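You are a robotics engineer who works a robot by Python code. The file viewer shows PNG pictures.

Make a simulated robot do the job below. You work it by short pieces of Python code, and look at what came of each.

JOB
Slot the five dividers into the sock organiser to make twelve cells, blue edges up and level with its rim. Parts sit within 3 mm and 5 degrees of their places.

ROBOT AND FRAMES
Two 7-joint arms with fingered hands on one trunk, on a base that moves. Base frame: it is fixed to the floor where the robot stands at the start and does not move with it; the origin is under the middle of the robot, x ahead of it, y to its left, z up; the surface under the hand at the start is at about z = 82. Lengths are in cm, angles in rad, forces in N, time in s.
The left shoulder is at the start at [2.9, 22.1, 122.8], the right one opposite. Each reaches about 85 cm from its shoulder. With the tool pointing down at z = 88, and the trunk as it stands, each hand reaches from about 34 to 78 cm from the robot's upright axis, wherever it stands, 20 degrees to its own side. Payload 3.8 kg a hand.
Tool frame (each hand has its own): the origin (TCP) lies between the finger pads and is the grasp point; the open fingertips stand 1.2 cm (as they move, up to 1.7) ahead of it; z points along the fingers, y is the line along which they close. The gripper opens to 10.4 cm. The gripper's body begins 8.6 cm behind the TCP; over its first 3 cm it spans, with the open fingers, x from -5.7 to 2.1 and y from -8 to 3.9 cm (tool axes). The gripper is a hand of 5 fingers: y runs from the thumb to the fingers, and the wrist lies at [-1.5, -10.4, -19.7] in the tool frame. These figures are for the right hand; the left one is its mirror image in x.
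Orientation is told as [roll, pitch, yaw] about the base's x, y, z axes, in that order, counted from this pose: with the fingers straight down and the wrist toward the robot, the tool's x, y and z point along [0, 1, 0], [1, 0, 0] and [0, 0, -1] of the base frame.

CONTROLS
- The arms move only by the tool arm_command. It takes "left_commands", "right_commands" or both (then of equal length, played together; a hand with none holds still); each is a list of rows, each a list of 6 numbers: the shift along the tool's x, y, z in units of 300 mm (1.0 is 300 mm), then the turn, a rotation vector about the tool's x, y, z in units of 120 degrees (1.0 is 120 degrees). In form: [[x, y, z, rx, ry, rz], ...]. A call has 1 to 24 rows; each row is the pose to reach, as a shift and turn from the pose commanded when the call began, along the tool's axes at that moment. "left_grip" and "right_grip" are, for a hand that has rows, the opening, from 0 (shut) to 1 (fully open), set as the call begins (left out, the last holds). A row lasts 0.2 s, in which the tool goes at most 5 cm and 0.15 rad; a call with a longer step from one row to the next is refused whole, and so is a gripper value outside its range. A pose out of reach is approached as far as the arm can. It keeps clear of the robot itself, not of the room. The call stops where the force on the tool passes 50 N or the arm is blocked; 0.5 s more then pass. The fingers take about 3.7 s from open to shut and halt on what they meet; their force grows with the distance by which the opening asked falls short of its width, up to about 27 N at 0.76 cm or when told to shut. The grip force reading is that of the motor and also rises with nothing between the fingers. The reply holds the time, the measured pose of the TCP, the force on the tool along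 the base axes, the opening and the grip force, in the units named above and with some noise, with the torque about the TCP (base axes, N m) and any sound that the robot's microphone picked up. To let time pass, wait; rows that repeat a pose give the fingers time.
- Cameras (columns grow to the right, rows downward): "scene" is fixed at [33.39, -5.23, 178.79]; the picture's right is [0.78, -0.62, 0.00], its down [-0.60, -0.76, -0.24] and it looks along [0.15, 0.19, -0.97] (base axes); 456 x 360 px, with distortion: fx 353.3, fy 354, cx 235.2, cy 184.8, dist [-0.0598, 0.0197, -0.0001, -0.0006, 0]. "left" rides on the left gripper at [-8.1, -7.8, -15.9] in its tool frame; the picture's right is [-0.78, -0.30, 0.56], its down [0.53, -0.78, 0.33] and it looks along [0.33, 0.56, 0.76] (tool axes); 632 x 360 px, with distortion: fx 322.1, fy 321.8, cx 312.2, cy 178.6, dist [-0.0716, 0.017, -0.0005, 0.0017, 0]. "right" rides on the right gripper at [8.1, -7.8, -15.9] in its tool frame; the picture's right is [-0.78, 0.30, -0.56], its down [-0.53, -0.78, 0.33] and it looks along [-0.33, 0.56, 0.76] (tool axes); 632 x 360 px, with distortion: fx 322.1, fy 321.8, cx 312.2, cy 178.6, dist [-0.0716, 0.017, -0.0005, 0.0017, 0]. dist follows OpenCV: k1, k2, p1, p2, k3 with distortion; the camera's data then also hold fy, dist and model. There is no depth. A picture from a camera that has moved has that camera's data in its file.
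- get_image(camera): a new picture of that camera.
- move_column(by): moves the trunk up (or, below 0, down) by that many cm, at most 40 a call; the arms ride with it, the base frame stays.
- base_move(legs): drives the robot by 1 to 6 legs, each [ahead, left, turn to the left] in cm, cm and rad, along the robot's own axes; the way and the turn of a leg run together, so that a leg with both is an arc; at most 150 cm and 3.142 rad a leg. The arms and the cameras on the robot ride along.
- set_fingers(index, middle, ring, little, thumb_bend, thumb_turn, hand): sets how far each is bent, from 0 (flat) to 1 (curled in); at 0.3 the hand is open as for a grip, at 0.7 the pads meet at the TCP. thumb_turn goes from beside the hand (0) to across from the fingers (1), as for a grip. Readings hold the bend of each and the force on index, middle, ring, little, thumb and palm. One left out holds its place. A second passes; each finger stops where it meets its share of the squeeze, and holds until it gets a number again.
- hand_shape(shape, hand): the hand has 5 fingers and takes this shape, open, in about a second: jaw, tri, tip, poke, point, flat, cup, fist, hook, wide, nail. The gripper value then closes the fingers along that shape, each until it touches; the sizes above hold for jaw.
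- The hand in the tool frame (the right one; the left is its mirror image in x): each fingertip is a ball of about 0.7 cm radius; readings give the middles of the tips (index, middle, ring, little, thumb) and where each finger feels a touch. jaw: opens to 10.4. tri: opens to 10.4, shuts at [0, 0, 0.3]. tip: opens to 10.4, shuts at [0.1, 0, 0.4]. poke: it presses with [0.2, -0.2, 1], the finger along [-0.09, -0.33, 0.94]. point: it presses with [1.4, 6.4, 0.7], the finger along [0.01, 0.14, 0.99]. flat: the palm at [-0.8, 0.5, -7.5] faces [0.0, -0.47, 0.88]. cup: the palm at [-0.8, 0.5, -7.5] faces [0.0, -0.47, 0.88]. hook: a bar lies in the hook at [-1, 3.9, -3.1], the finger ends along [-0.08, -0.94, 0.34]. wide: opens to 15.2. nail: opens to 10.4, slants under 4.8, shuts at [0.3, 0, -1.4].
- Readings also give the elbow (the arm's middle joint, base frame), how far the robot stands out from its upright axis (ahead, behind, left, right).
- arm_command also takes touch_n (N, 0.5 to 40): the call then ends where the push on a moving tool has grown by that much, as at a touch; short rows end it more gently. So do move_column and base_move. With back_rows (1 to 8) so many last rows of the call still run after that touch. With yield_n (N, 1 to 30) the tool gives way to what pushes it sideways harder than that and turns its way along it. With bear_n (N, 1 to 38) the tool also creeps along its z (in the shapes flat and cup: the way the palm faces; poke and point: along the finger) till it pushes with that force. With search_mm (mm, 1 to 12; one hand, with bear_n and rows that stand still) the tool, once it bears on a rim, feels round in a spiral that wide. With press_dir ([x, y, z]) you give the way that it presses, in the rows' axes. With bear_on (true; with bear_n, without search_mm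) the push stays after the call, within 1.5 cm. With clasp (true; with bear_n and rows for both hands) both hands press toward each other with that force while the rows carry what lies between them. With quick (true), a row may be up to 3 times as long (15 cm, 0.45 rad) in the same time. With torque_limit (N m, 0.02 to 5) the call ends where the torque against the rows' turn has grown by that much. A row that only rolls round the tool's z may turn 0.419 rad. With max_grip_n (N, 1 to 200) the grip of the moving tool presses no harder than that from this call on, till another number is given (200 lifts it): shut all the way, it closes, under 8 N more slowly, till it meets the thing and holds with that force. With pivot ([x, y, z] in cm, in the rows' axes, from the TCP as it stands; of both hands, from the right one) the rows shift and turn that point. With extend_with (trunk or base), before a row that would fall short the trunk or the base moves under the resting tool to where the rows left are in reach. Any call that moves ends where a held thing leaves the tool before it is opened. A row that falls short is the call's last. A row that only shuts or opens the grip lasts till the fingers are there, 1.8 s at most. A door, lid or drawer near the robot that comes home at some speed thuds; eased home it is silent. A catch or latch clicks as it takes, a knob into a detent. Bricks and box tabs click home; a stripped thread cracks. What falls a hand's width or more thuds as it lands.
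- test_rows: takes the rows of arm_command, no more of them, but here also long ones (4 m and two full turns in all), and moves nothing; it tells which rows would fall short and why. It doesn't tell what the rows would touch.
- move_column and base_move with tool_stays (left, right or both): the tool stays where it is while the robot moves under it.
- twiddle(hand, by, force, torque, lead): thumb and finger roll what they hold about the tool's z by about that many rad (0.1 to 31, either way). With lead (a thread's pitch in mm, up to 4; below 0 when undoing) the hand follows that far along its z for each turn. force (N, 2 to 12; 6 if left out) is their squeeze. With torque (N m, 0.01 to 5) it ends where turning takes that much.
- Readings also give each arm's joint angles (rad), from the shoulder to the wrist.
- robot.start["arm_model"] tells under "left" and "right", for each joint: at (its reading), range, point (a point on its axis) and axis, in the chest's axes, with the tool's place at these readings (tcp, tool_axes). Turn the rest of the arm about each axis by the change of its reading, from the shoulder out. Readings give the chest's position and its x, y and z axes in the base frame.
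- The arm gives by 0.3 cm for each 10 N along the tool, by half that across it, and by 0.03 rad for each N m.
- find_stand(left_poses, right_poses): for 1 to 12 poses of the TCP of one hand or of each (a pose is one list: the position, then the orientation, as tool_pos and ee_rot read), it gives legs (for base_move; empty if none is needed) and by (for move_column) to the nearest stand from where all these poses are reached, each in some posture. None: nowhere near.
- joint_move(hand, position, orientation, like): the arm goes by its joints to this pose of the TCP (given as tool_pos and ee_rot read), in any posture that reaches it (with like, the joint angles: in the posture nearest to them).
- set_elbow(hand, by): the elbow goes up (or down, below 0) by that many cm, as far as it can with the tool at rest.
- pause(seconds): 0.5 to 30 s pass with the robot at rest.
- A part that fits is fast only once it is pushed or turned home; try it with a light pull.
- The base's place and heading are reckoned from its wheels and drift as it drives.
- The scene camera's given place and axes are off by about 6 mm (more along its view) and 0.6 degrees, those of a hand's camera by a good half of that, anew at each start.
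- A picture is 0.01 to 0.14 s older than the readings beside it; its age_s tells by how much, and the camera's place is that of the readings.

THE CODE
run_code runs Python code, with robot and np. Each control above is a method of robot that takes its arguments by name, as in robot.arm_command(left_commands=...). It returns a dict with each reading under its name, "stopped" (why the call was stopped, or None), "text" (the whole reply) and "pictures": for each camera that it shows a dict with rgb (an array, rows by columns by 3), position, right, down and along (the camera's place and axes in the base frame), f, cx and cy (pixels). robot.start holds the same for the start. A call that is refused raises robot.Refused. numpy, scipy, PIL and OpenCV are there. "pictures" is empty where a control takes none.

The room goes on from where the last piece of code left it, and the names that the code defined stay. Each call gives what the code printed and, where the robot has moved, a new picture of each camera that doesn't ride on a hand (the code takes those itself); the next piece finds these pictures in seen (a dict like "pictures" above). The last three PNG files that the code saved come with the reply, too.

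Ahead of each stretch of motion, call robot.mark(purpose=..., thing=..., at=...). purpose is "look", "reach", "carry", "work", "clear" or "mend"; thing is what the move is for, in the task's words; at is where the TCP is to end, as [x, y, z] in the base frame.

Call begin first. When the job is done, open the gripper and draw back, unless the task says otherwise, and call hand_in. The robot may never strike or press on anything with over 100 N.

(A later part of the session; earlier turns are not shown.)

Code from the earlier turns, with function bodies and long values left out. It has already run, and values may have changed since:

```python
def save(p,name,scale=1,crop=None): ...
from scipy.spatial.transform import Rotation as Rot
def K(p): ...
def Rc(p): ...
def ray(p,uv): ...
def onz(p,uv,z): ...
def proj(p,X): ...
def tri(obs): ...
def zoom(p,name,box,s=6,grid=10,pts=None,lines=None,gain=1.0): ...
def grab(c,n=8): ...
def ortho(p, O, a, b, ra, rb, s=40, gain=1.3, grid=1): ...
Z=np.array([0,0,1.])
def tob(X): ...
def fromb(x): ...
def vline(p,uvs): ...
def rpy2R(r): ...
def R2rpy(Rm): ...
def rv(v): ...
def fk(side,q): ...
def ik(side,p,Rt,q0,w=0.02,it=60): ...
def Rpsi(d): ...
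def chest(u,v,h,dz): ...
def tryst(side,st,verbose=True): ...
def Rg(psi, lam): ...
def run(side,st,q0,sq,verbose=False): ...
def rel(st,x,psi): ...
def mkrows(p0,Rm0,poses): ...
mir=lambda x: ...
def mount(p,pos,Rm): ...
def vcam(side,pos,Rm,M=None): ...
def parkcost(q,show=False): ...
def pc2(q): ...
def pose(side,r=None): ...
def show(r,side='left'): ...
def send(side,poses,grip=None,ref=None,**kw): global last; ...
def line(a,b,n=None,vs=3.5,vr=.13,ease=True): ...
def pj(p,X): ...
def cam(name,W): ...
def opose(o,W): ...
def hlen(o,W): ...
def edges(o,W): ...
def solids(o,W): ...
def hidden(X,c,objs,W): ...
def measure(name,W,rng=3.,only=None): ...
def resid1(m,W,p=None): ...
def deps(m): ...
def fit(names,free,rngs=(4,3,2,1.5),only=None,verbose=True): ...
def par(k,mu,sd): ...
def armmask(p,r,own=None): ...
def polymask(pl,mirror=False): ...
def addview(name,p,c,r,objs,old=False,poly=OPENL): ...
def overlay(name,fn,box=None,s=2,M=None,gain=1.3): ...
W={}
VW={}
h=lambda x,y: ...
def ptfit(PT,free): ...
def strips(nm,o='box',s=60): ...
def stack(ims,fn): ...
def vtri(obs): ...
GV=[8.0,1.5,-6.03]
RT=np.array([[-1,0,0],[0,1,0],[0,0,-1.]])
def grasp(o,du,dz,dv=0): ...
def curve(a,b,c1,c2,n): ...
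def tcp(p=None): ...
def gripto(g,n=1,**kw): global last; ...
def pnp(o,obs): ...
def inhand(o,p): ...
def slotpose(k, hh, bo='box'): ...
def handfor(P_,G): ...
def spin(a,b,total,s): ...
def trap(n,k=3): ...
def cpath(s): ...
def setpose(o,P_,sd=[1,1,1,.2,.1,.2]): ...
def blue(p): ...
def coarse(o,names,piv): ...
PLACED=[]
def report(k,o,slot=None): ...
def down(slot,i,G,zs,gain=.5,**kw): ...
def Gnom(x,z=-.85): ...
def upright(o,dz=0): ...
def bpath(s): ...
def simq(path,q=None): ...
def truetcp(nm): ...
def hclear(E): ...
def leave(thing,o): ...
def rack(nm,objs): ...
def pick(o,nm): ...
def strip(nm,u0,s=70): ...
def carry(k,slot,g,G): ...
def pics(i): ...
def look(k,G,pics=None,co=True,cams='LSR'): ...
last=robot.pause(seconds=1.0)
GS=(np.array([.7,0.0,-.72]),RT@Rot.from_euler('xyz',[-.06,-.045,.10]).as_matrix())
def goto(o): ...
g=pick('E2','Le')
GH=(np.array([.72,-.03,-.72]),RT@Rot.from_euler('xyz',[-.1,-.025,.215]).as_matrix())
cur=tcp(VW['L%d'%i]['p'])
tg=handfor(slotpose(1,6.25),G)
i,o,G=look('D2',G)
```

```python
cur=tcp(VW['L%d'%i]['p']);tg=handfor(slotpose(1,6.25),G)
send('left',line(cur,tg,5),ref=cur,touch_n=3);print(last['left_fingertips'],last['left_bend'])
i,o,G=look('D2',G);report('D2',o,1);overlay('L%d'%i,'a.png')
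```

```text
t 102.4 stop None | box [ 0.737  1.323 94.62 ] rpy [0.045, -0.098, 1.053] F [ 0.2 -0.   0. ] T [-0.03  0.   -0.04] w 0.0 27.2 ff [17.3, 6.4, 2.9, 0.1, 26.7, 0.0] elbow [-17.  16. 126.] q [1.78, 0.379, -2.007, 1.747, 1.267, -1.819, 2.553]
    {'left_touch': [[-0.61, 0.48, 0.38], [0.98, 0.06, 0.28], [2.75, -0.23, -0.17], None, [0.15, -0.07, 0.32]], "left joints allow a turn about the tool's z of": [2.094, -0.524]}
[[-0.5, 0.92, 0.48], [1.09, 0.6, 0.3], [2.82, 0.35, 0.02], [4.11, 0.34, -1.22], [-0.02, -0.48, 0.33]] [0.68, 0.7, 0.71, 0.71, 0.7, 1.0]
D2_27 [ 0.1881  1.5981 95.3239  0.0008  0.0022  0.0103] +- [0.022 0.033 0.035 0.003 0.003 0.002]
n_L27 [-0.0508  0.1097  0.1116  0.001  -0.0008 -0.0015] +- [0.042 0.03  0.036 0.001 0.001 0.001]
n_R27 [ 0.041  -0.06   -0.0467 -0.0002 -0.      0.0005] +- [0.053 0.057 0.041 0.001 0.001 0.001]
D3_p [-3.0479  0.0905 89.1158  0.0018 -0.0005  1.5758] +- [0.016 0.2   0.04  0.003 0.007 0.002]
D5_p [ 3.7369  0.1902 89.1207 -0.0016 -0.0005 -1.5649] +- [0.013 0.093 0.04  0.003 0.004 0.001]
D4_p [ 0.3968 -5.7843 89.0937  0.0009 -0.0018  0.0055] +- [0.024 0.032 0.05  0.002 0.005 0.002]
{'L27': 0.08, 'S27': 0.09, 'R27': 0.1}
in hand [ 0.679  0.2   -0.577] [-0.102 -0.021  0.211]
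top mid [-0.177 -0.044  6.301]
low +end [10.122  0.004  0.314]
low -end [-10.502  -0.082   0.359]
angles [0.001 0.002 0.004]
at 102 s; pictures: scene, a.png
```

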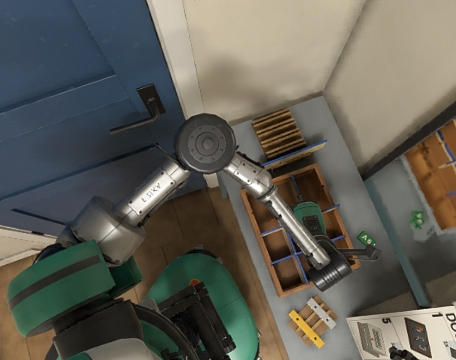

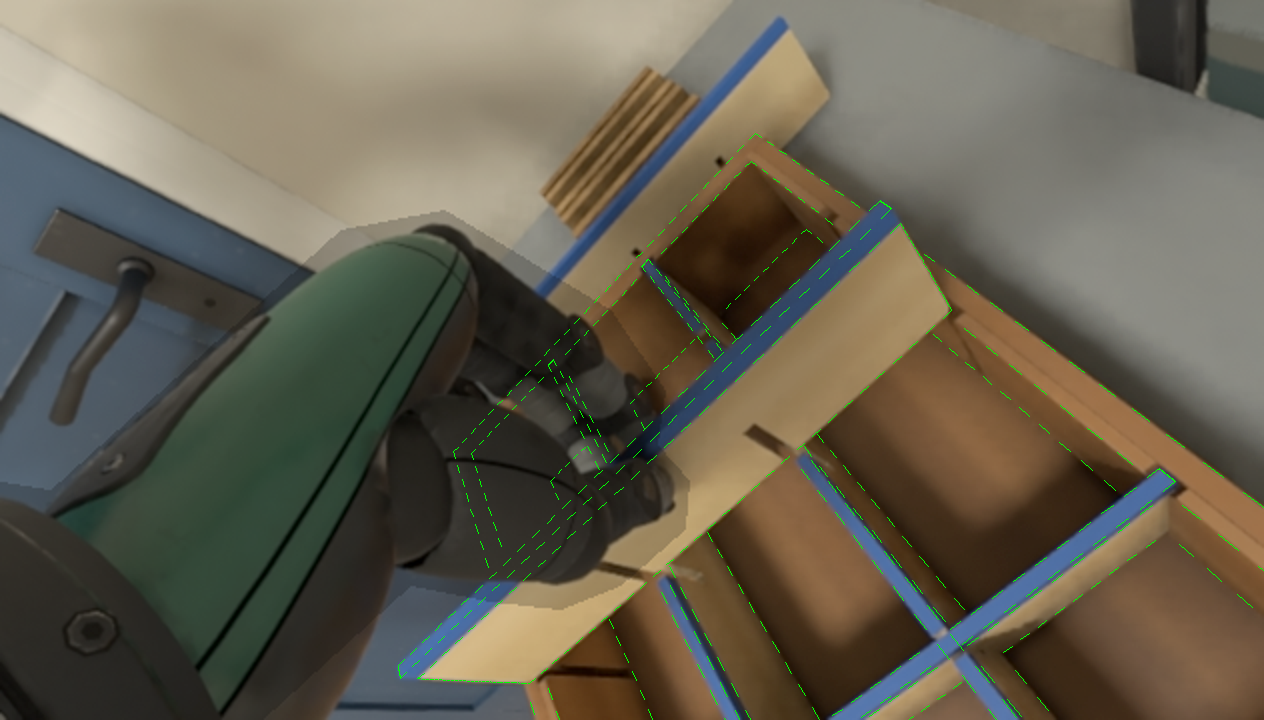

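```python
down(1,i,G,[6.25,6.05,5.8,5.5,5.15,4.8],gain=.9,touch_n=4)
i,o,G=look('D2',G);report('D2',o,1);overlay('L%d'%i,'a.png')
```

```text
t 104.1 stop None | box [ 0.807  1.366 93.18 ] rpy [0.045, -0.098, 1.053] F [ 0.2  1.1 -0.7] T [-0.01  0.02  0.04] w 0.0 27.0 ff [18.7, 6.3, 2.7, 0.0, 27.4, 0.0] elbow [-17.  16. 125.] q [1.751, 0.368, -2.021, 1.723, 1.244, -1.799, 2.557]
    {'left_touch': [[-0.62, 0.39, 0.4], [0.89, 0.05, 0.36], [2.65, -0.14, -0.04], None, [0.03, -0.1, 0.3]], "left joints allow a turn about the tool's z of": [1.92, -0.698]}
D2_28 [ 0.3629  1.6383 93.7885  0.0085  0.0031  0.004 ] +- [0.023 0.033 0.035 0.003 0.004 0.003]
n_L28 [-0.1519  0.1041  0.0864  0.0016 -0.0011 -0.0001] +- [0.041 0.029 0.03  0.001 0.001 0.001]
n_R28 [ 0.0359 -0.0463 -0.0422 -0.0002  0.0001  0.0005] +- [0.053 0.057 0.042 0.001 0.001 0.001]
D3_p [-3.0451  0.0906 89.0957  0.0011  0.0001  1.5761] +- [0.017 0.2   0.035 0.003 0.007 0.002]
D5_p [ 3.7399  0.1761 89.1134  0.      0.0002 -1.5646] +- [0.012 0.102 0.039 0.003 0.004 0.001]
D4_p [ 0.4021 -5.771  89.0718  0.0013 -0.0015  0.006 ] +- [0.023 0.03  0.048 0.002 0.005 0.002]
{'L28': 0.08, 'S28': 0.08, 'R28': 0.1}
in hand [ 0.751  0.212 -0.65 ] [-0.095 -0.019  0.203]
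top mid [-0.002 -0.005  4.765]
low +end [10.292  0.024 -1.23 ]
low -end [-10.333   0.068  -1.167]
angles [ 0.009  0.003 -0.002]
at 104 s; pictures: scene, a.png
```

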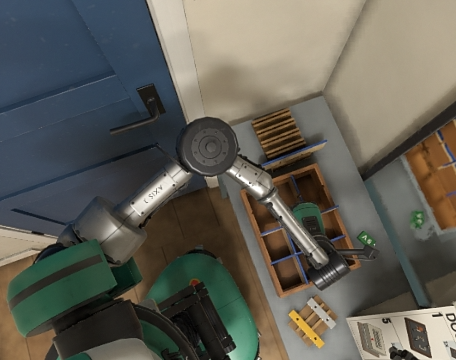

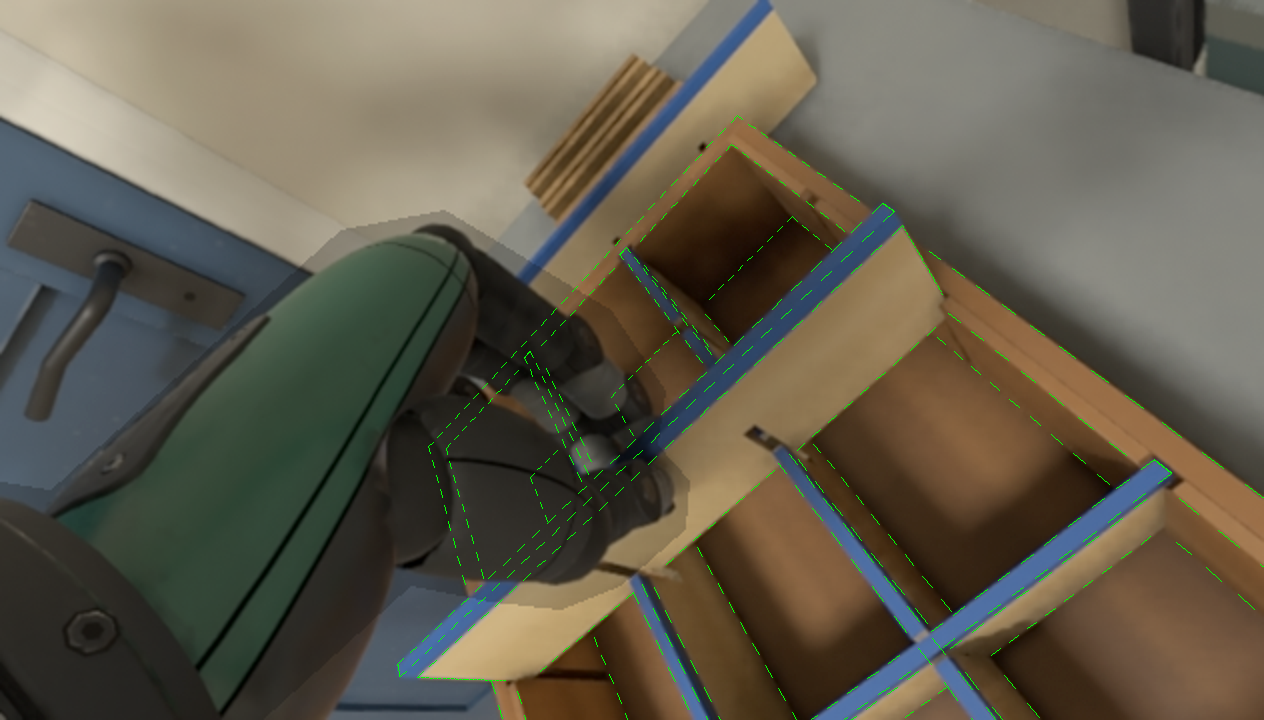

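```python
down(1,i,G,[4.4,3.9,3.4,3.0,2.6,2.1,1.6,1.1,.6,.25,0,-.2],gain=.7,touch_n=5)
i,o,G=look('D2',G);report('D2',o,1);overlay('L%d'%i,'a.png')
```

```text
t 106.8 stop None | box [ 0.928  1.384 88.21 ] rpy [0.045, -0.098, 1.053] F [0.  0.3 2.1] T [0.02 0.04 0.02] w 0.0 26.8 ff [19.2, 5.5, 3.1, 0.1, 27.6, 0.1] elbow [-16.  15. 123.] q [1.669, 0.33, -2.073, 1.658, 1.19, -1.731, 2.588]
    {'left_touch': [[-0.63, 0.44, 0.43], [0.94, 0.04, 0.3], [2.75, -0.25, -0.11], None, [0.1, -0.04, 0.31]], "left joints allow a turn about the tool's z of": [1.92, -0.698]}
D2_29 [ 0.3269  1.6566 89.0751  0.004   0.0009  0.0014] +- [0.032 0.036 0.044 0.004 0.006 0.004]
n_L29 [-0.0757  0.0492  0.0879  0.0008 -0.0004 -0.0012] +- [0.038 0.025 0.023 0.001 0.002 0.001]
n_R29 [-0.0499 -0.0401  0.1685 -0.0009  0.0008 -0.0005] +- [0.055 0.059 0.045 0.001 0.001 0.001]
D3_p [-3.0327  0.0908 89.0741  0.0025 -0.0006  1.5761] +- [0.032 0.2   0.045 0.004 0.008 0.003]
D5_p [ 3.7548  0.2239 89.0887 -0.0013 -0.0011 -1.5647] +- [0.013 0.1   0.038 0.002 0.003 0.001]
D4_p [ 0.4097 -5.7785 89.0773  0.0024 -0.0011  0.0058] +- [0.025 0.033 0.053 0.002 0.005 0.002]
{'L29': 0.07, 'S29': 0.08, 'R29': 0.11}
in hand [ 0.675  0.204 -0.68 ] [-0.101 -0.022  0.201]
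top mid [-0.038  0.014  0.052]
low +end [10.269 -0.011 -5.921]
low -end [-10.356   0.086  -5.902]
angles [ 0.004  0.001 -0.005]
at 107 s; pictures: scene, a.png
```

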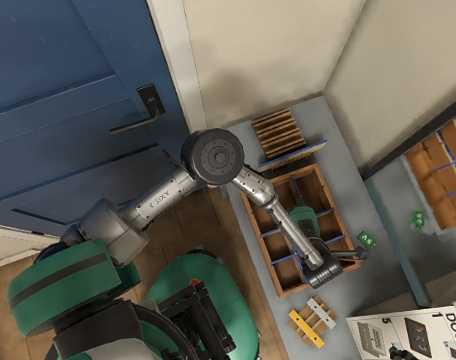

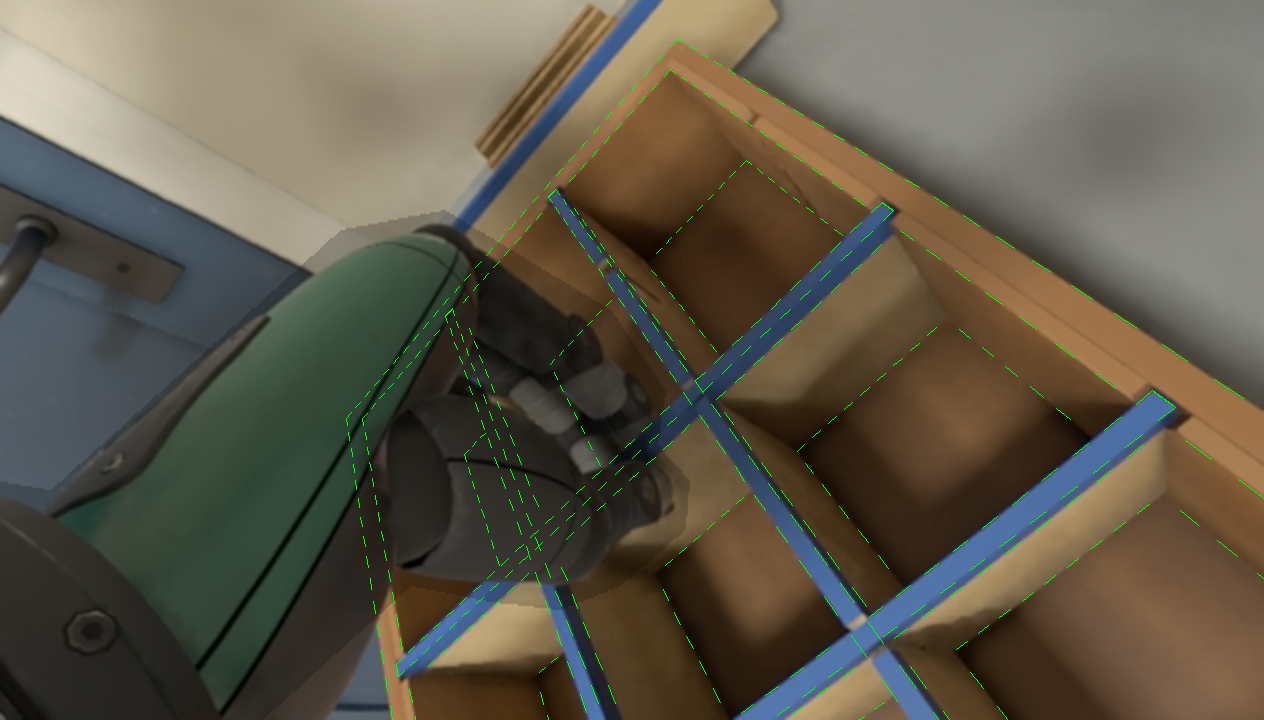

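```python
setpose('D2_p',opose(o,W),[.1,.1,.1,.02,.01,.005]);PLACED.append('D2_p')
for c in 'LSR': VW[c+'25']['objs'].append('E1')
VW['S29']['objs'].append('E1');z=W['E1'][2]
coarse('E1',['L25','S29'],opose('E1',W)[0]);par('E1',W['E1'],[.5,.5,.03,.05,.003,.05])
fit(['L25','S29','R25'],['E1'],(5,4,3,2,1.5))
GS=(np.array([.7,0.05,-.72]),RT@Rot.from_euler('xyz',[-.07,-.045,.14]).as_matrix())
robot.mark(purpose='clear',thing='short divider',at=[float(x) for x in tcp()[0]+3.6*Z])
gripto(.15)
goto('E1');rack('f',['E1'])
```

```text
E1 [ 6.4076 19.5585 88.8828 -0.0015  0.0032  0.0363] +- [0.024 0.026 0.021 0.007 0.002 0.003]
{'L25': 0.13, 'S29': 0.09, 'R25': 0.1}
t 108.3 stop None | box [ 0.909  1.378 88.01 ] rpy [0.043, -0.099, 1.053] F [0.1 0.9 0.3] T [ 0.03 -0.   -0.01] w 1.53 0.1 ff [0.1, 0.0, 0.1, 0.0, 0.0, 0.1] elbow [-16.  15. 122.] q [1.665, 0.328, -2.075, 1.655, 1.189, -1.728, 2.588]
    {'left_mean force': [-0.22, 0.35, 2.17], 'right_mean force': [0.05, 0.09, -0.11], "left joints allow a turn about the tool's z of": [1.92, -0.698]}
[[-0.64, 1.48, 0.37], [1.12, 1.51, 0.44], [2.8, 1.48, 0.04], [4.21, 2.12, -1.27], [0.01, -1.62, 0.34]]
(np.float64(26.85444153101852), np.float64(22.27404201769886)) every row is in reach
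left fingertips at the last pose, as now bent (base frame): [[66.6, 10.7, 91.3], [65.1, 11.4, 91.4], [63.6, 12.0, 91.9], [62.6, 13.1, 93.3], [64.8, 8.1, 91.3]]
t 111.1 stop None | box [ 7.329 19.447 91.74 ] rpy [0.057, -0.059, 1.149] F [0.7 0.2 0.4] T [ 0.01  0.03 -0.01] w 1.52 0.0 ff [0.1, 0.0, 0.0, 0.0, 0.0, 0.0] elbow [-21.  22. 124.] q [1.749, 0.621, -2.1, 1.433, 1.155, -1.555, 2.175]
    {"left joints allow a turn about the tool's z of": [1.571, -1.222]}
E1 [ 6.4275 19.5801 88.8778 -0.0022  0.003   0.0359] +- [0.021 0.017 0.023 0.004 0.002 0.002]
D3_p [-3.0339  0.1211 89.0748  0.0021 -0.0024  1.5762] +- [0.021 0.113 0.085 0.003 0.007 0.002]
D5_p [ 3.7915  0.2268 89.0423  0.0005  0.0004 -1.5656] +- [0.031 0.145 0.08  0.004 0.007 0.003]
D4_p [ 0.3946 -5.8262 89.1438  0.0009 -0.0011  0.0055] +- [0.063 0.025 0.042 0.005 0.005 0.003]
D2_p [ 0.3612  1.6865 89.0866  0.     -0.001   0.0024] +- [0.066 0.029 0.039 0.005 0.005 0.003]
n_Rf [-0.036  -0.0499  0.1275 -0.0013  0.0006 -0.0003] +- [0.042 0.039 0.033 0.001 0.001 0.001]
n_Lf [-0.0404 -0.0614  0.0695  0.0014 -0.0012 -0.0012] +- [0.033 0.032 0.035 0.002 0.002 0.001]
{'Lf': 0.09, 'Sf': 0.09, 'Rf': 0.1}
at 111 s; pictures: scene, a.png, b.png
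```

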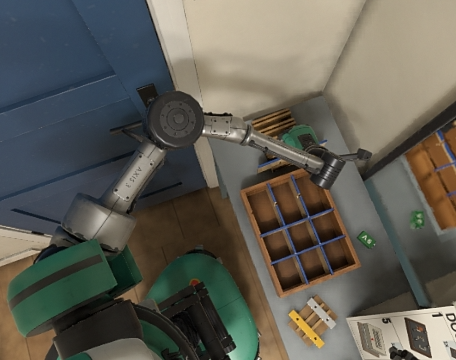

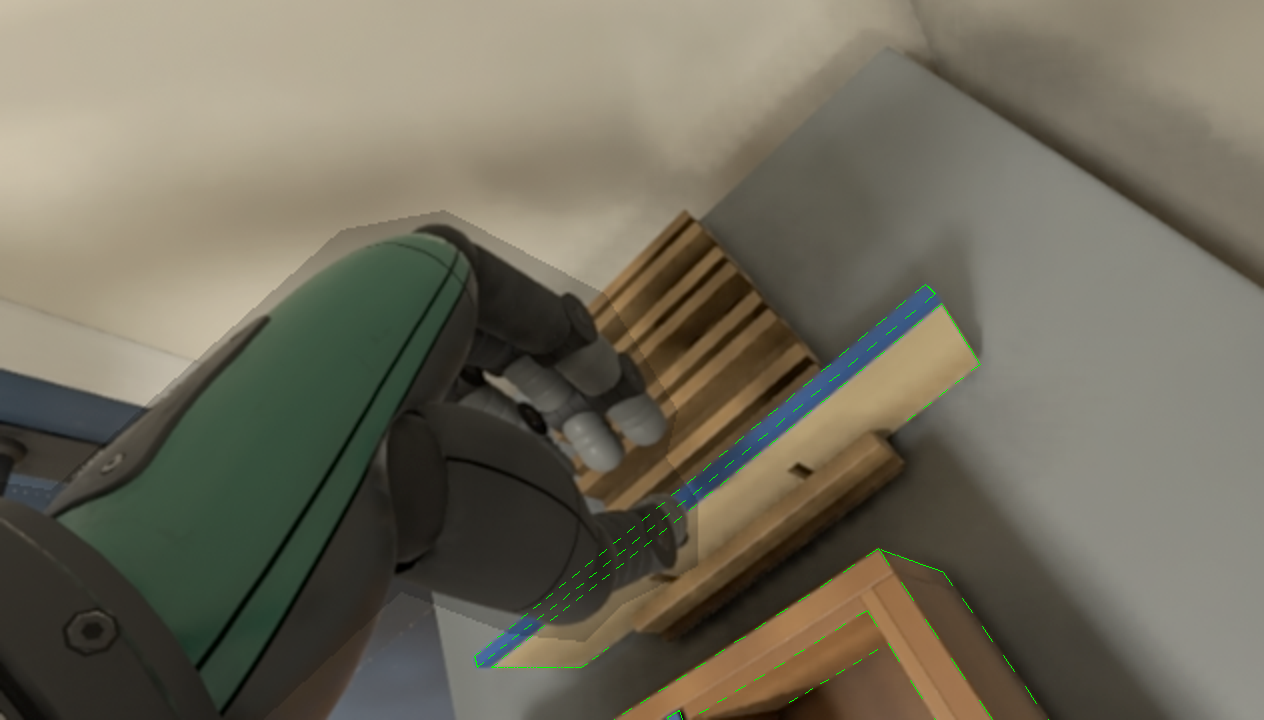

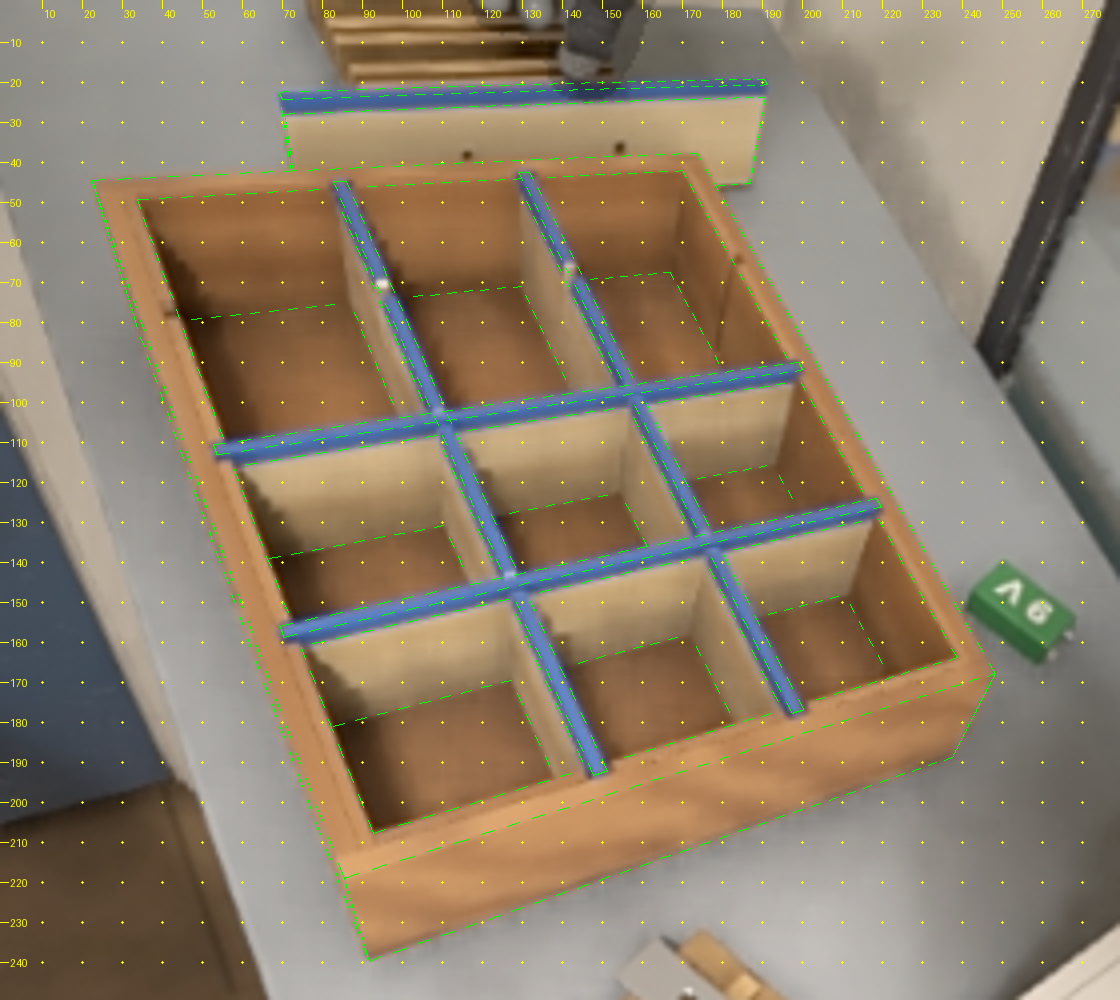

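```python
g=pick('E1','Lf')
GH=(np.array([.68,.08,-.7]),RT@Rot.from_euler('xyz',[-.102,-.022,.215]).as_matrix())
if last['left_fingertips'][0][0]<-.42 and last['left_finger forces'][4]>20:
    i,o,G=carry('D1',0,g,GH)
else: save(grab('left',2),'a.png',2)
```

```text
[ 7.323 19.479 91.757] [ 7.081 19.507 88.117]
t 113.0 stop None | box [ 6.953 19.472 88.01 ] rpy [0.058, -0.06, 1.154] F [ 0.3 -0.2 -0.4] T [-0.03  0.02 -0.01] w 1.52 0.1 ff [0.0, 0.1, 0.0, 0.1, 0.0, 0.1] elbow [-21.  21. 123.] q [1.689, 0.59, -2.133, 1.388, 1.141, -1.499, 2.217]
    {"left joints allow a turn about the tool's z of": [1.571, -1.047]}
t 114.5 stop None | box [ 6.975 19.468 88.01 ] rpy [0.056, -0.06, 1.154] F [ 0.9  1.2 -0.4] T [ 0.02  0.01 -0.13] w 0.02 26.9 ff [14.8, 6.0, 4.7, 0.0, 25.0, 0.0] elbow [-21.  21. 123.] q [1.689, 0.59, -2.133, 1.391, 1.14, -1.497, 2.217]
    {'left_mean force': [0.04, 0.26, 0.18], 'left_touch': [[-0.52, 0.32, 0.38], [0.97, 0.02, 0.31], [2.64, -0.2, 0.01], None, [-0.2, -0.2, 0.29]], 'right_mean force': [-0.1, 0.05, 0.21], "left joints allow a turn about the tool's z of": [1.571, -1.047]}
[[-0.6, 0.63, 0.43], [1.18, 0.48, 0.37], [2.79, 0.16, 0.15], [4.24, 0.29, -1.25], [-0.32, -0.59, 0.31]]
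(np.float64(25.83798672755528), np.float64(23.414874635596636)) [-20.02  20.75 126.86  22.53   1.85   0.57  -2.07   1.83   1.21  -1.76   2.44] every row is in reach
left fingertips at the last pose, as now bent (base frame): [[56.8, 0.9, 87.8], [55.2, 1.6, 88.0], [53.6, 2.1, 88.2], [52.3, 2.8, 89.6], [55.9, -0.1, 87.8]]
t 117.7 stop None | box [ 0.839  8.064 95.39 ] rpy [0.042, -0.092, 1.051] F [-0.5  0.3  0.6] T [ 0.01 -0.01  0.01] w 0.02 27.6 ff [19.2, 5.0, 3.3, 0.0, 27.2, 0.0] elbow [-20.  21. 127.] q [1.84, 0.562, -2.065, 1.824, 1.204, -1.756, 2.45]
    {'left_touch': [[-0.72, 0.39, 0.3], [1.04, -0.09, 0.16], [2.53, -0.36, -0.06], None, [-0.09, -0.13, 0.36]], "left joints allow a turn about the tool's z of": [5.061, -0.698]}
D1_30 [ 0.5881  8.2311 96.2142 -0.0312 -0.0074  0.0576] +- [0.021 0.029 0.03  0.003 0.003 0.002]
n_L30 [-0.1313  0.0287  0.0671  0.0009 -0.0007  0.0003] +- [0.04  0.036 0.035 0.001 0.002 0.001]
n_R30 [-0.0308 -0.0485  0.1772 -0.0013  0.0002 -0.0003] +- [0.056 0.058 0.039 0.001 0.001 0.001]
D3_p [-3.0357  0.0336 89.0893  0.0022 -0.0014  1.5762] +- [0.014 0.091 0.046 0.003 0.006 0.002]
D5_p [ 3.7622  0.0943 89.1006 -0.0029  0.0005 -1.5652] +- [0.014 0.137 0.039 0.003 0.005 0.002]
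D4_p [ 0.3963 -5.8099 89.1273  0.0012 -0.001   0.0055] +- [0.068 0.044 0.065 0.005 0.006 0.004]
D2_p [ 0.3413  1.7091 89.0611 -0.0003  0.0001  0.0035] +- [0.023 0.031 0.04  0.002 0.004 0.002]
{'L30': 0.07, 'S30': 0.08, 'R30': 0.09}
in hand [ 0.541  0.226 -0.866] [-0.132 -0.025  0.262]
top mid [0.264 0.076 7.191]
low +end [10.616  0.423  1.307]
low -end [-9.981 -0.637  1.154]
angles [-0.031 -0.007  0.051]
at 118 s; pictures: scene, a.png, b.png, c.png
```

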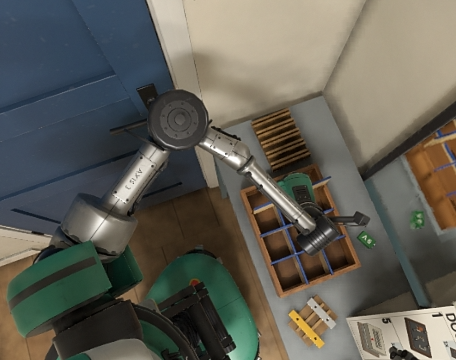

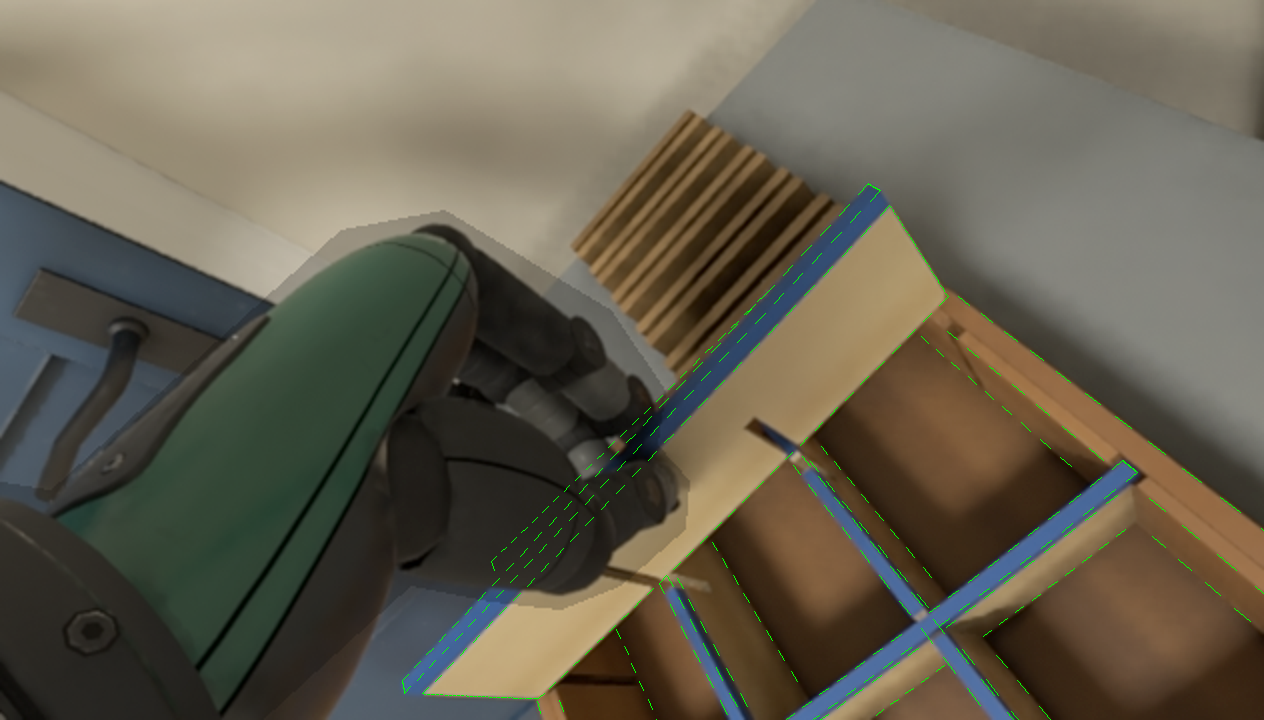

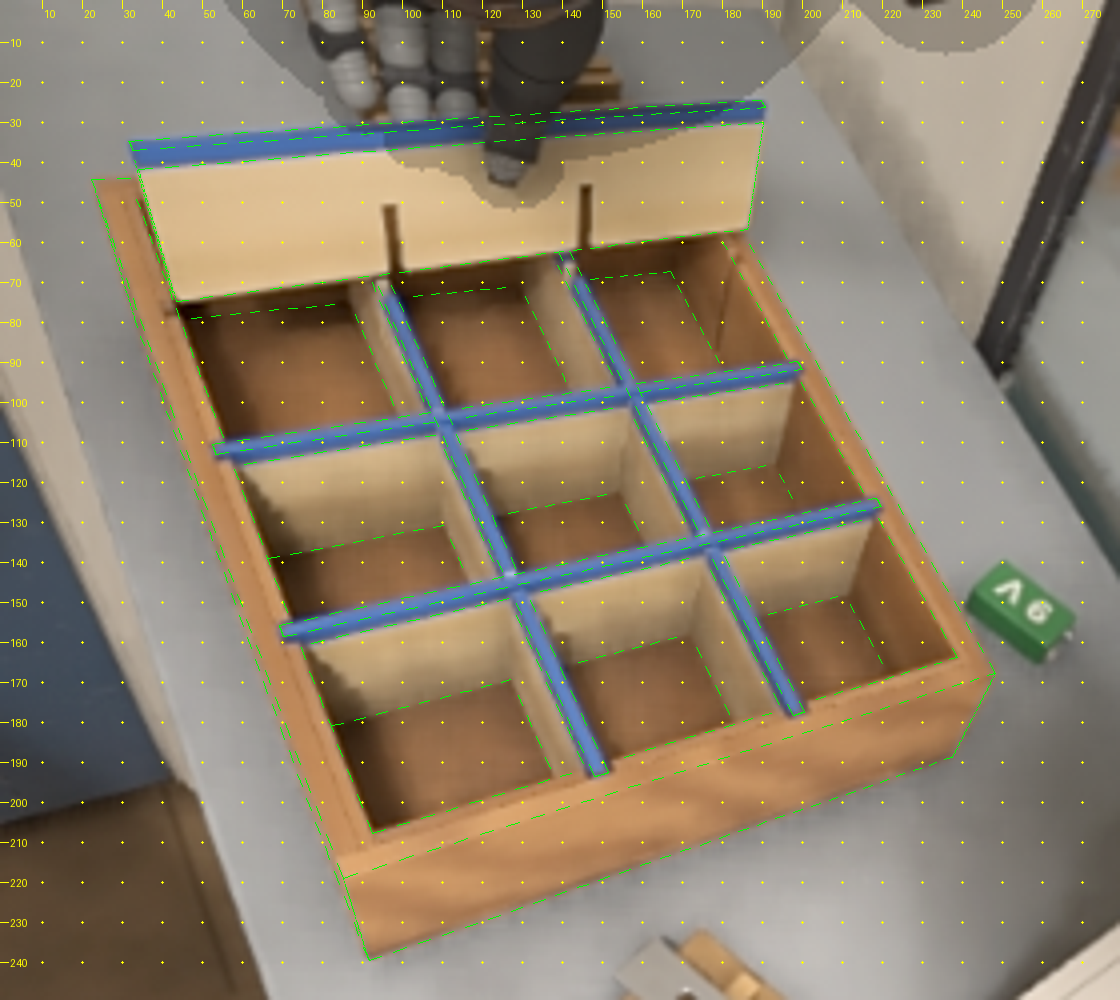

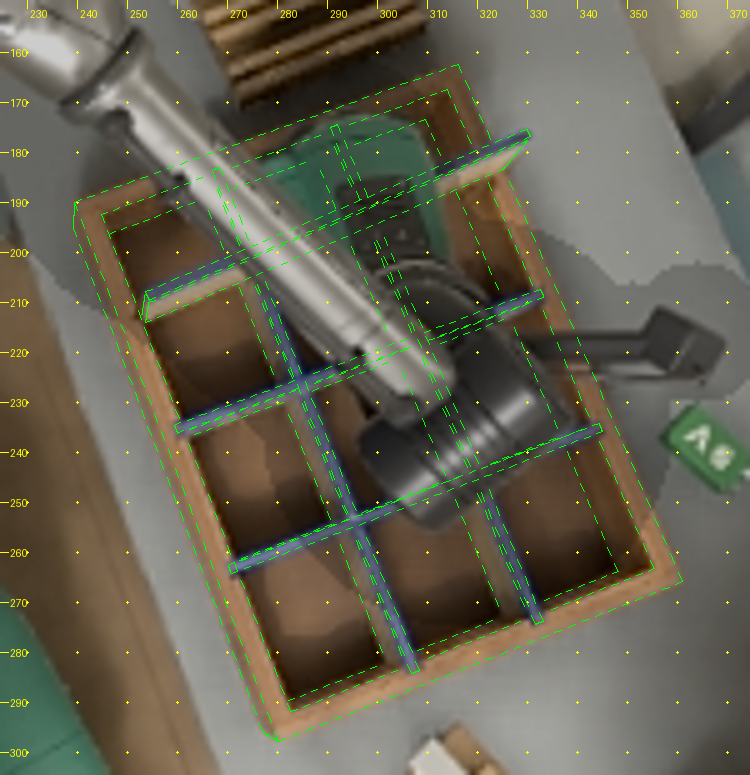

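```python
GV[0]=8.02
cur=tcp(VW['L%d'%i]['p']);tg=handfor(slotpose(0,6.28),G)
send('left',line(cur,tg,5),ref=cur,touch_n=3);print(last['left_fingertips'])
i,o,G=look('D1',G);report('D1',o,0);overlay('L%d'%i,'a.png')
```

```text
t 119.2 stop None | box [ 0.459  7.94  94.37 ] rpy [0.055, -0.122, 1.0] F [ 0.7  0.  -1.2] T [-0.03  0.01  0.03] w 0.02 27.4 ff [18.7, 5.3, 3.5, 0.0, 27.5, 0.1] elbow [-20.  20. 127.] q [1.827, 0.552, -2.089, 1.845, 1.164, -1.751, 2.447]
    {'left_touch': [[-0.58, 0.36, 0.45], [0.93, 0.0, 0.13], [2.46, -0.42, -0.11], None, [-0.02, -0.09, 0.25]], "left joints allow a turn about the tool's z of": [1.92, -0.698]}
[[-0.5, 0.74, 0.5], [1.22, 0.52, 0.27], [2.67, 0.07, 0.04], [4.24, 0.29, -1.25], [-0.09, -0.54, 0.15]]
D1_31 [ 0.0876  8.0703 95.2579 -0.0001 -0.0038  0.0128] +- [0.022 0.028 0.03  0.003 0.003 0.002]
n_L31 [-0.0114 -0.0127  0.0814  0.0012  0.0001  0.0006] +- [0.04  0.035 0.036 0.001 0.002 0.001]
n_R31 [-0.0503 -0.0465  0.1836 -0.0011  0.0005 -0.0005] +- [0.055 0.058 0.039 0.001 0.001 0.001]
D3_p [-3.0393  0.0347 89.107   0.0015 -0.0025  1.5761] +- [0.014 0.091 0.046 0.003 0.006 0.002]
D5_p [ 3.7507  0.1976 89.1308 -0.0011  0.0007 -1.5652] +- [0.014 0.076 0.04  0.003 0.005 0.002]
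D4_p [ 0.3931 -5.8064 89.1171  0.0015 -0.0012  0.0053] +- [0.068 0.046 0.067 0.005 0.006 0.004]
D2_p [ 0.335   1.6722 89.0965 -0.0002  0.      0.0037] +- [0.024 0.033 0.042 0.002 0.004 0.002]
{'L31': 0.06, 'S31': 0.08, 'R31': 0.09}
in hand [ 0.462  0.228 -0.804] [-0.13  -0.023  0.265]
top mid [-0.238 -0.101  6.235]
low +end [10.097 -0.033  0.311]
low -end [-10.527  -0.171   0.231]
angles [-0.    -0.004  0.007]
at 119 s; pictures: scene, a.png
```

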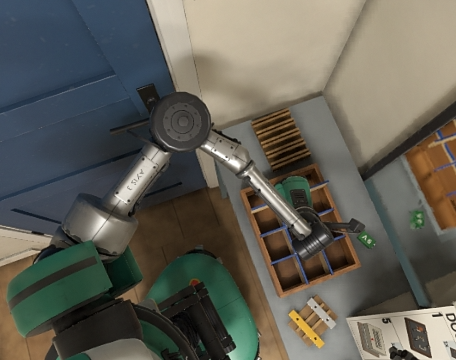

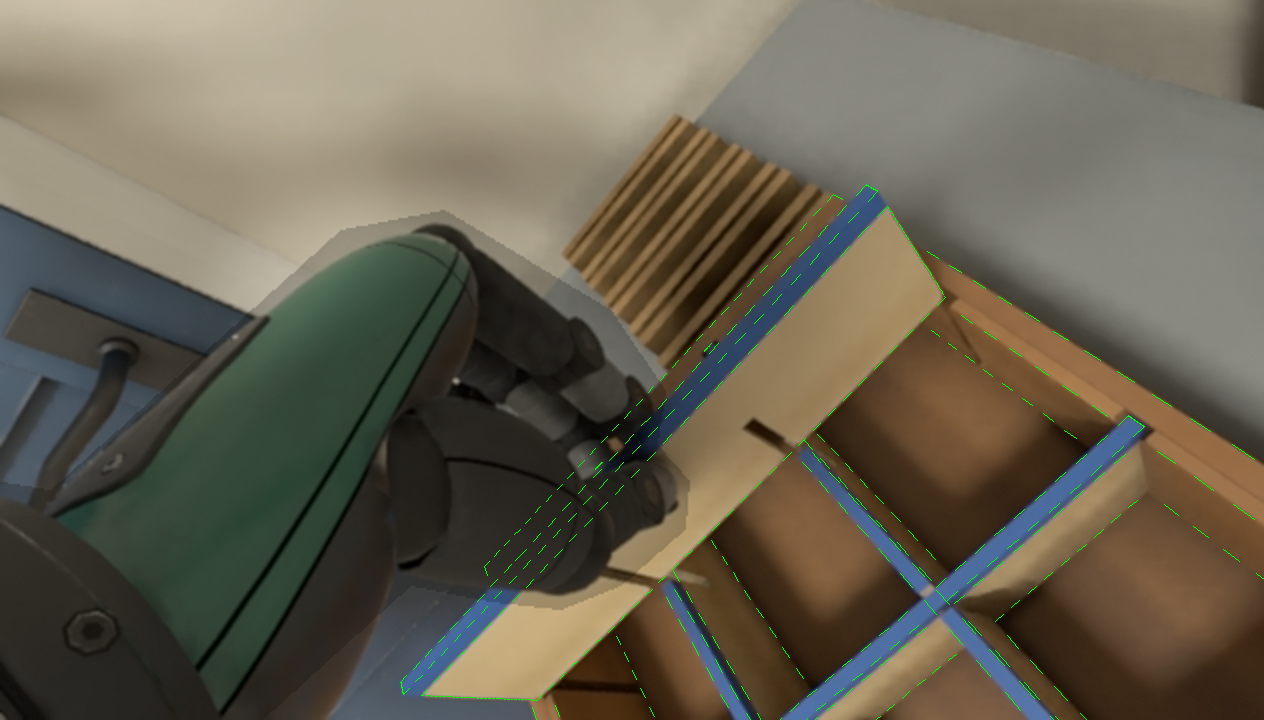

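```python
down(0,i,G,[6.23,6.1,5.85,5.5,5.15,4.8],gain=.9,touch_n=4)
i,o,G=look('D1',G);report('D1',o,0);overlay('L%d'%i,'a.png')
```

```text
t 120.8 stop None | box [ 0.8    7.862 92.94 ] rpy [0.053, -0.123, 0.994] F [-0.2 -0.8 -0.2] T [ 0.03 -0.02 -0.02] w 0.02 27.3 ff [18.6, 5.3, 3.3, 0.1, 27.4, 0.0] elbow [-20.  20. 126.] q [1.796, 0.541, -2.098, 1.82, 1.138, -1.728, 2.445]
    {'left_touch': [[-0.54, 0.36, 0.42], [1.04, -0.04, 0.2], [2.59, -0.5, -0.06], None, [0.02, -0.2, 0.33]], "left joints allow a turn about the tool's z of": [1.92, -0.873]}
D1_32 [ 0.3887  8.1527 93.7967  0.002  -0.0014  0.0032] +- [0.023 0.029 0.03  0.003 0.003 0.003]
n_L32 [-0.0411 -0.0876  0.0492  0.0021  0.0003 -0.0001] +- [0.04  0.034 0.038 0.001 0.002 0.001]
n_R32 [-0.016  -0.0847  0.0259  0.0004 -0.0004  0.0001] +- [0.053 0.056 0.039 0.001 0.001 0.001]
D3_p [-3.0343  0.0328 89.0966  0.0018 -0.0033  1.5763] +- [0.015 0.091 0.048 0.003 0.007 0.002]
D5_p [ 3.7611  0.2308 89.0995 -0.0024  0.0021 -1.5646] +- [0.014 0.077 0.04  0.003 0.005 0.002]
D4_p [ 0.3993 -5.808  89.1183  0.0018 -0.0015  0.0053] +- [0.068 0.046 0.067 0.005 0.006 0.004]
D2_p [ 0.3407  1.6782 89.085   0.0015  0.0001  0.0041] +- [0.024 0.032 0.043 0.002 0.004 0.002]
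{'L32': 0.07, 'S32': 0.08, 'R32': 0.09}
in hand [ 0.446  0.285 -0.866] [-0.129 -0.023  0.263]
top mid [ 0.064 -0.021  4.773]
low +end [10.385 -0.04  -1.176]
low -end [-10.24    0.021  -1.205]
angles [ 0.002 -0.001 -0.003]
at 121 s; pictures: scene, a.png
```

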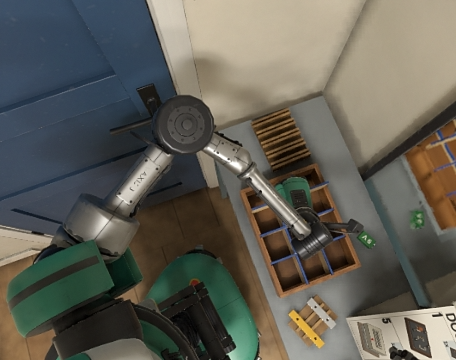

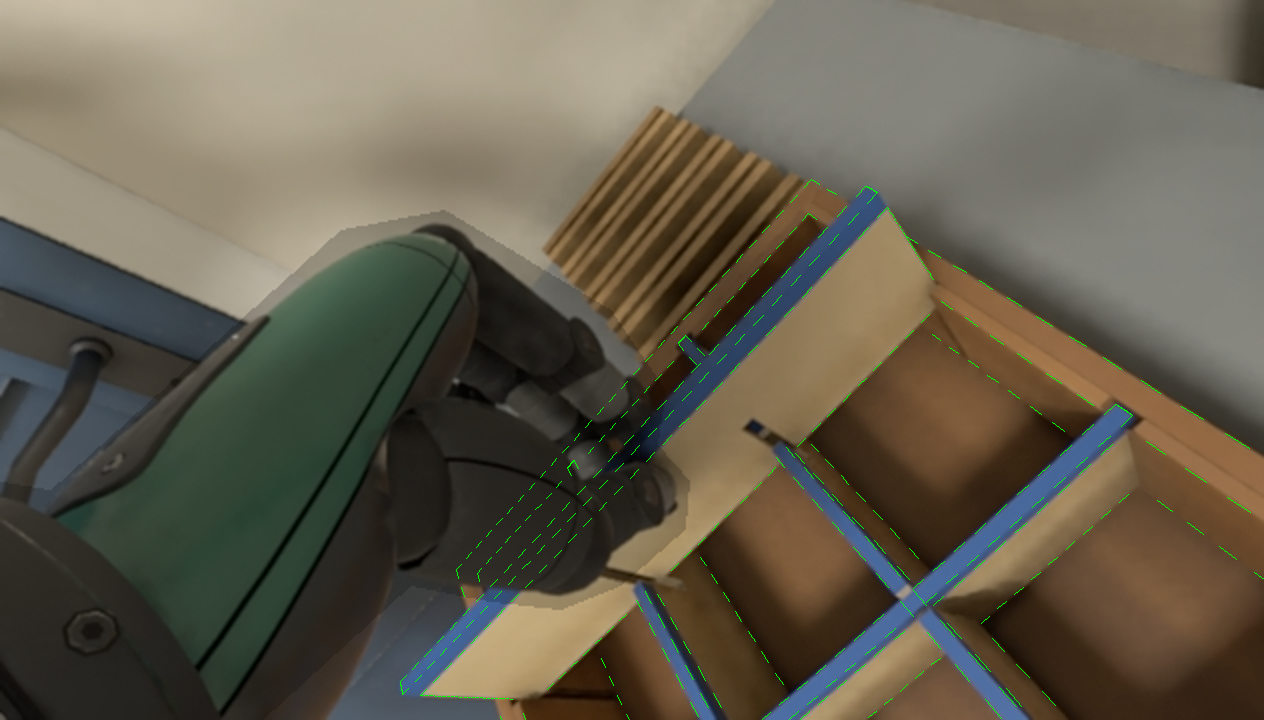

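```python
down(0,i,G,[4.4,3.9,3.4,3.0,2.6,2.1,1.6,1.1,.6,.25,0],gain=.7,touch_n=5)
i,o,G=look('D1',G);report('D1',o,0);overlay('L%d'%i,'a.png')
```

```text
t 123.4 stop None | box [ 0.619  7.866 88.21 ] rpy [0.055, -0.121, 0.994] F [-0.4 -1.4  0. ] T [0.01 0.03 0.09] w 0.02 26.9 ff [20.5, 4.7, 2.1, 0.4, 28.2, 0.0] elbow [-19.  20. 123.] q [1.716, 0.499, -2.145, 1.756, 1.087, -1.663, 2.487]
    {'left_touch': [[-0.81, 0.48, 0.34], [1.03, -0.02, 0.27], [2.7, -0.45, -0.1], [3.95, 0.51, -0.56], [-0.04, -0.15, 0.28]], "left joints allow a turn about the tool's z of": [1.745, -0.873]}
D1_33 [ 0.3886  8.15   89.1634 -0.0006  0.0003  0.0042] +- [0.031 0.032 0.033 0.003 0.005 0.004]
n_L33 [-0.0044  0.1314 -0.0431  0.0003  0.0001 -0.0008] +- [0.035 0.029 0.025 0.001 0.002 0.001]
n_R33 [-0.0096 -0.0861  0.0221  0.0007 -0.0007  0.0002] +- [0.055 0.057 0.04  0.001 0.001 0.001]
D3_p [-2.9895  0.0426 89.0703  0.0026 -0.0003  1.5748] +- [0.018 0.09  0.043 0.004 0.007 0.002]
D5_p [ 3.7955  0.216  89.0834 -0.0024 -0.0012 -1.5658] +- [0.014 0.107 0.042 0.002 0.005 0.001]
D4_p [ 0.4012 -5.8045 89.1168  0.0032 -0.0019  0.0053] +- [0.068 0.049 0.071 0.005 0.006 0.004]
D2_p [ 0.3594  1.7154 89.0605  0.0002 -0.0011  0.0029] +- [0.025 0.034 0.045 0.003 0.004 0.002]
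{'L33': 0.07, 'S33': 0.07, 'R33': 0.09}
in hand [ 0.47  -0.043 -0.926] [-0.13  -0.021  0.264]
top mid [ 0.064 -0.023  0.14 ]
low +end [10.374 -0.047 -5.827]
low -end [-10.25   -0.007  -5.821]
angles [-0.001  0.    -0.002]
at 123 s; pictures: scene, a.png
```

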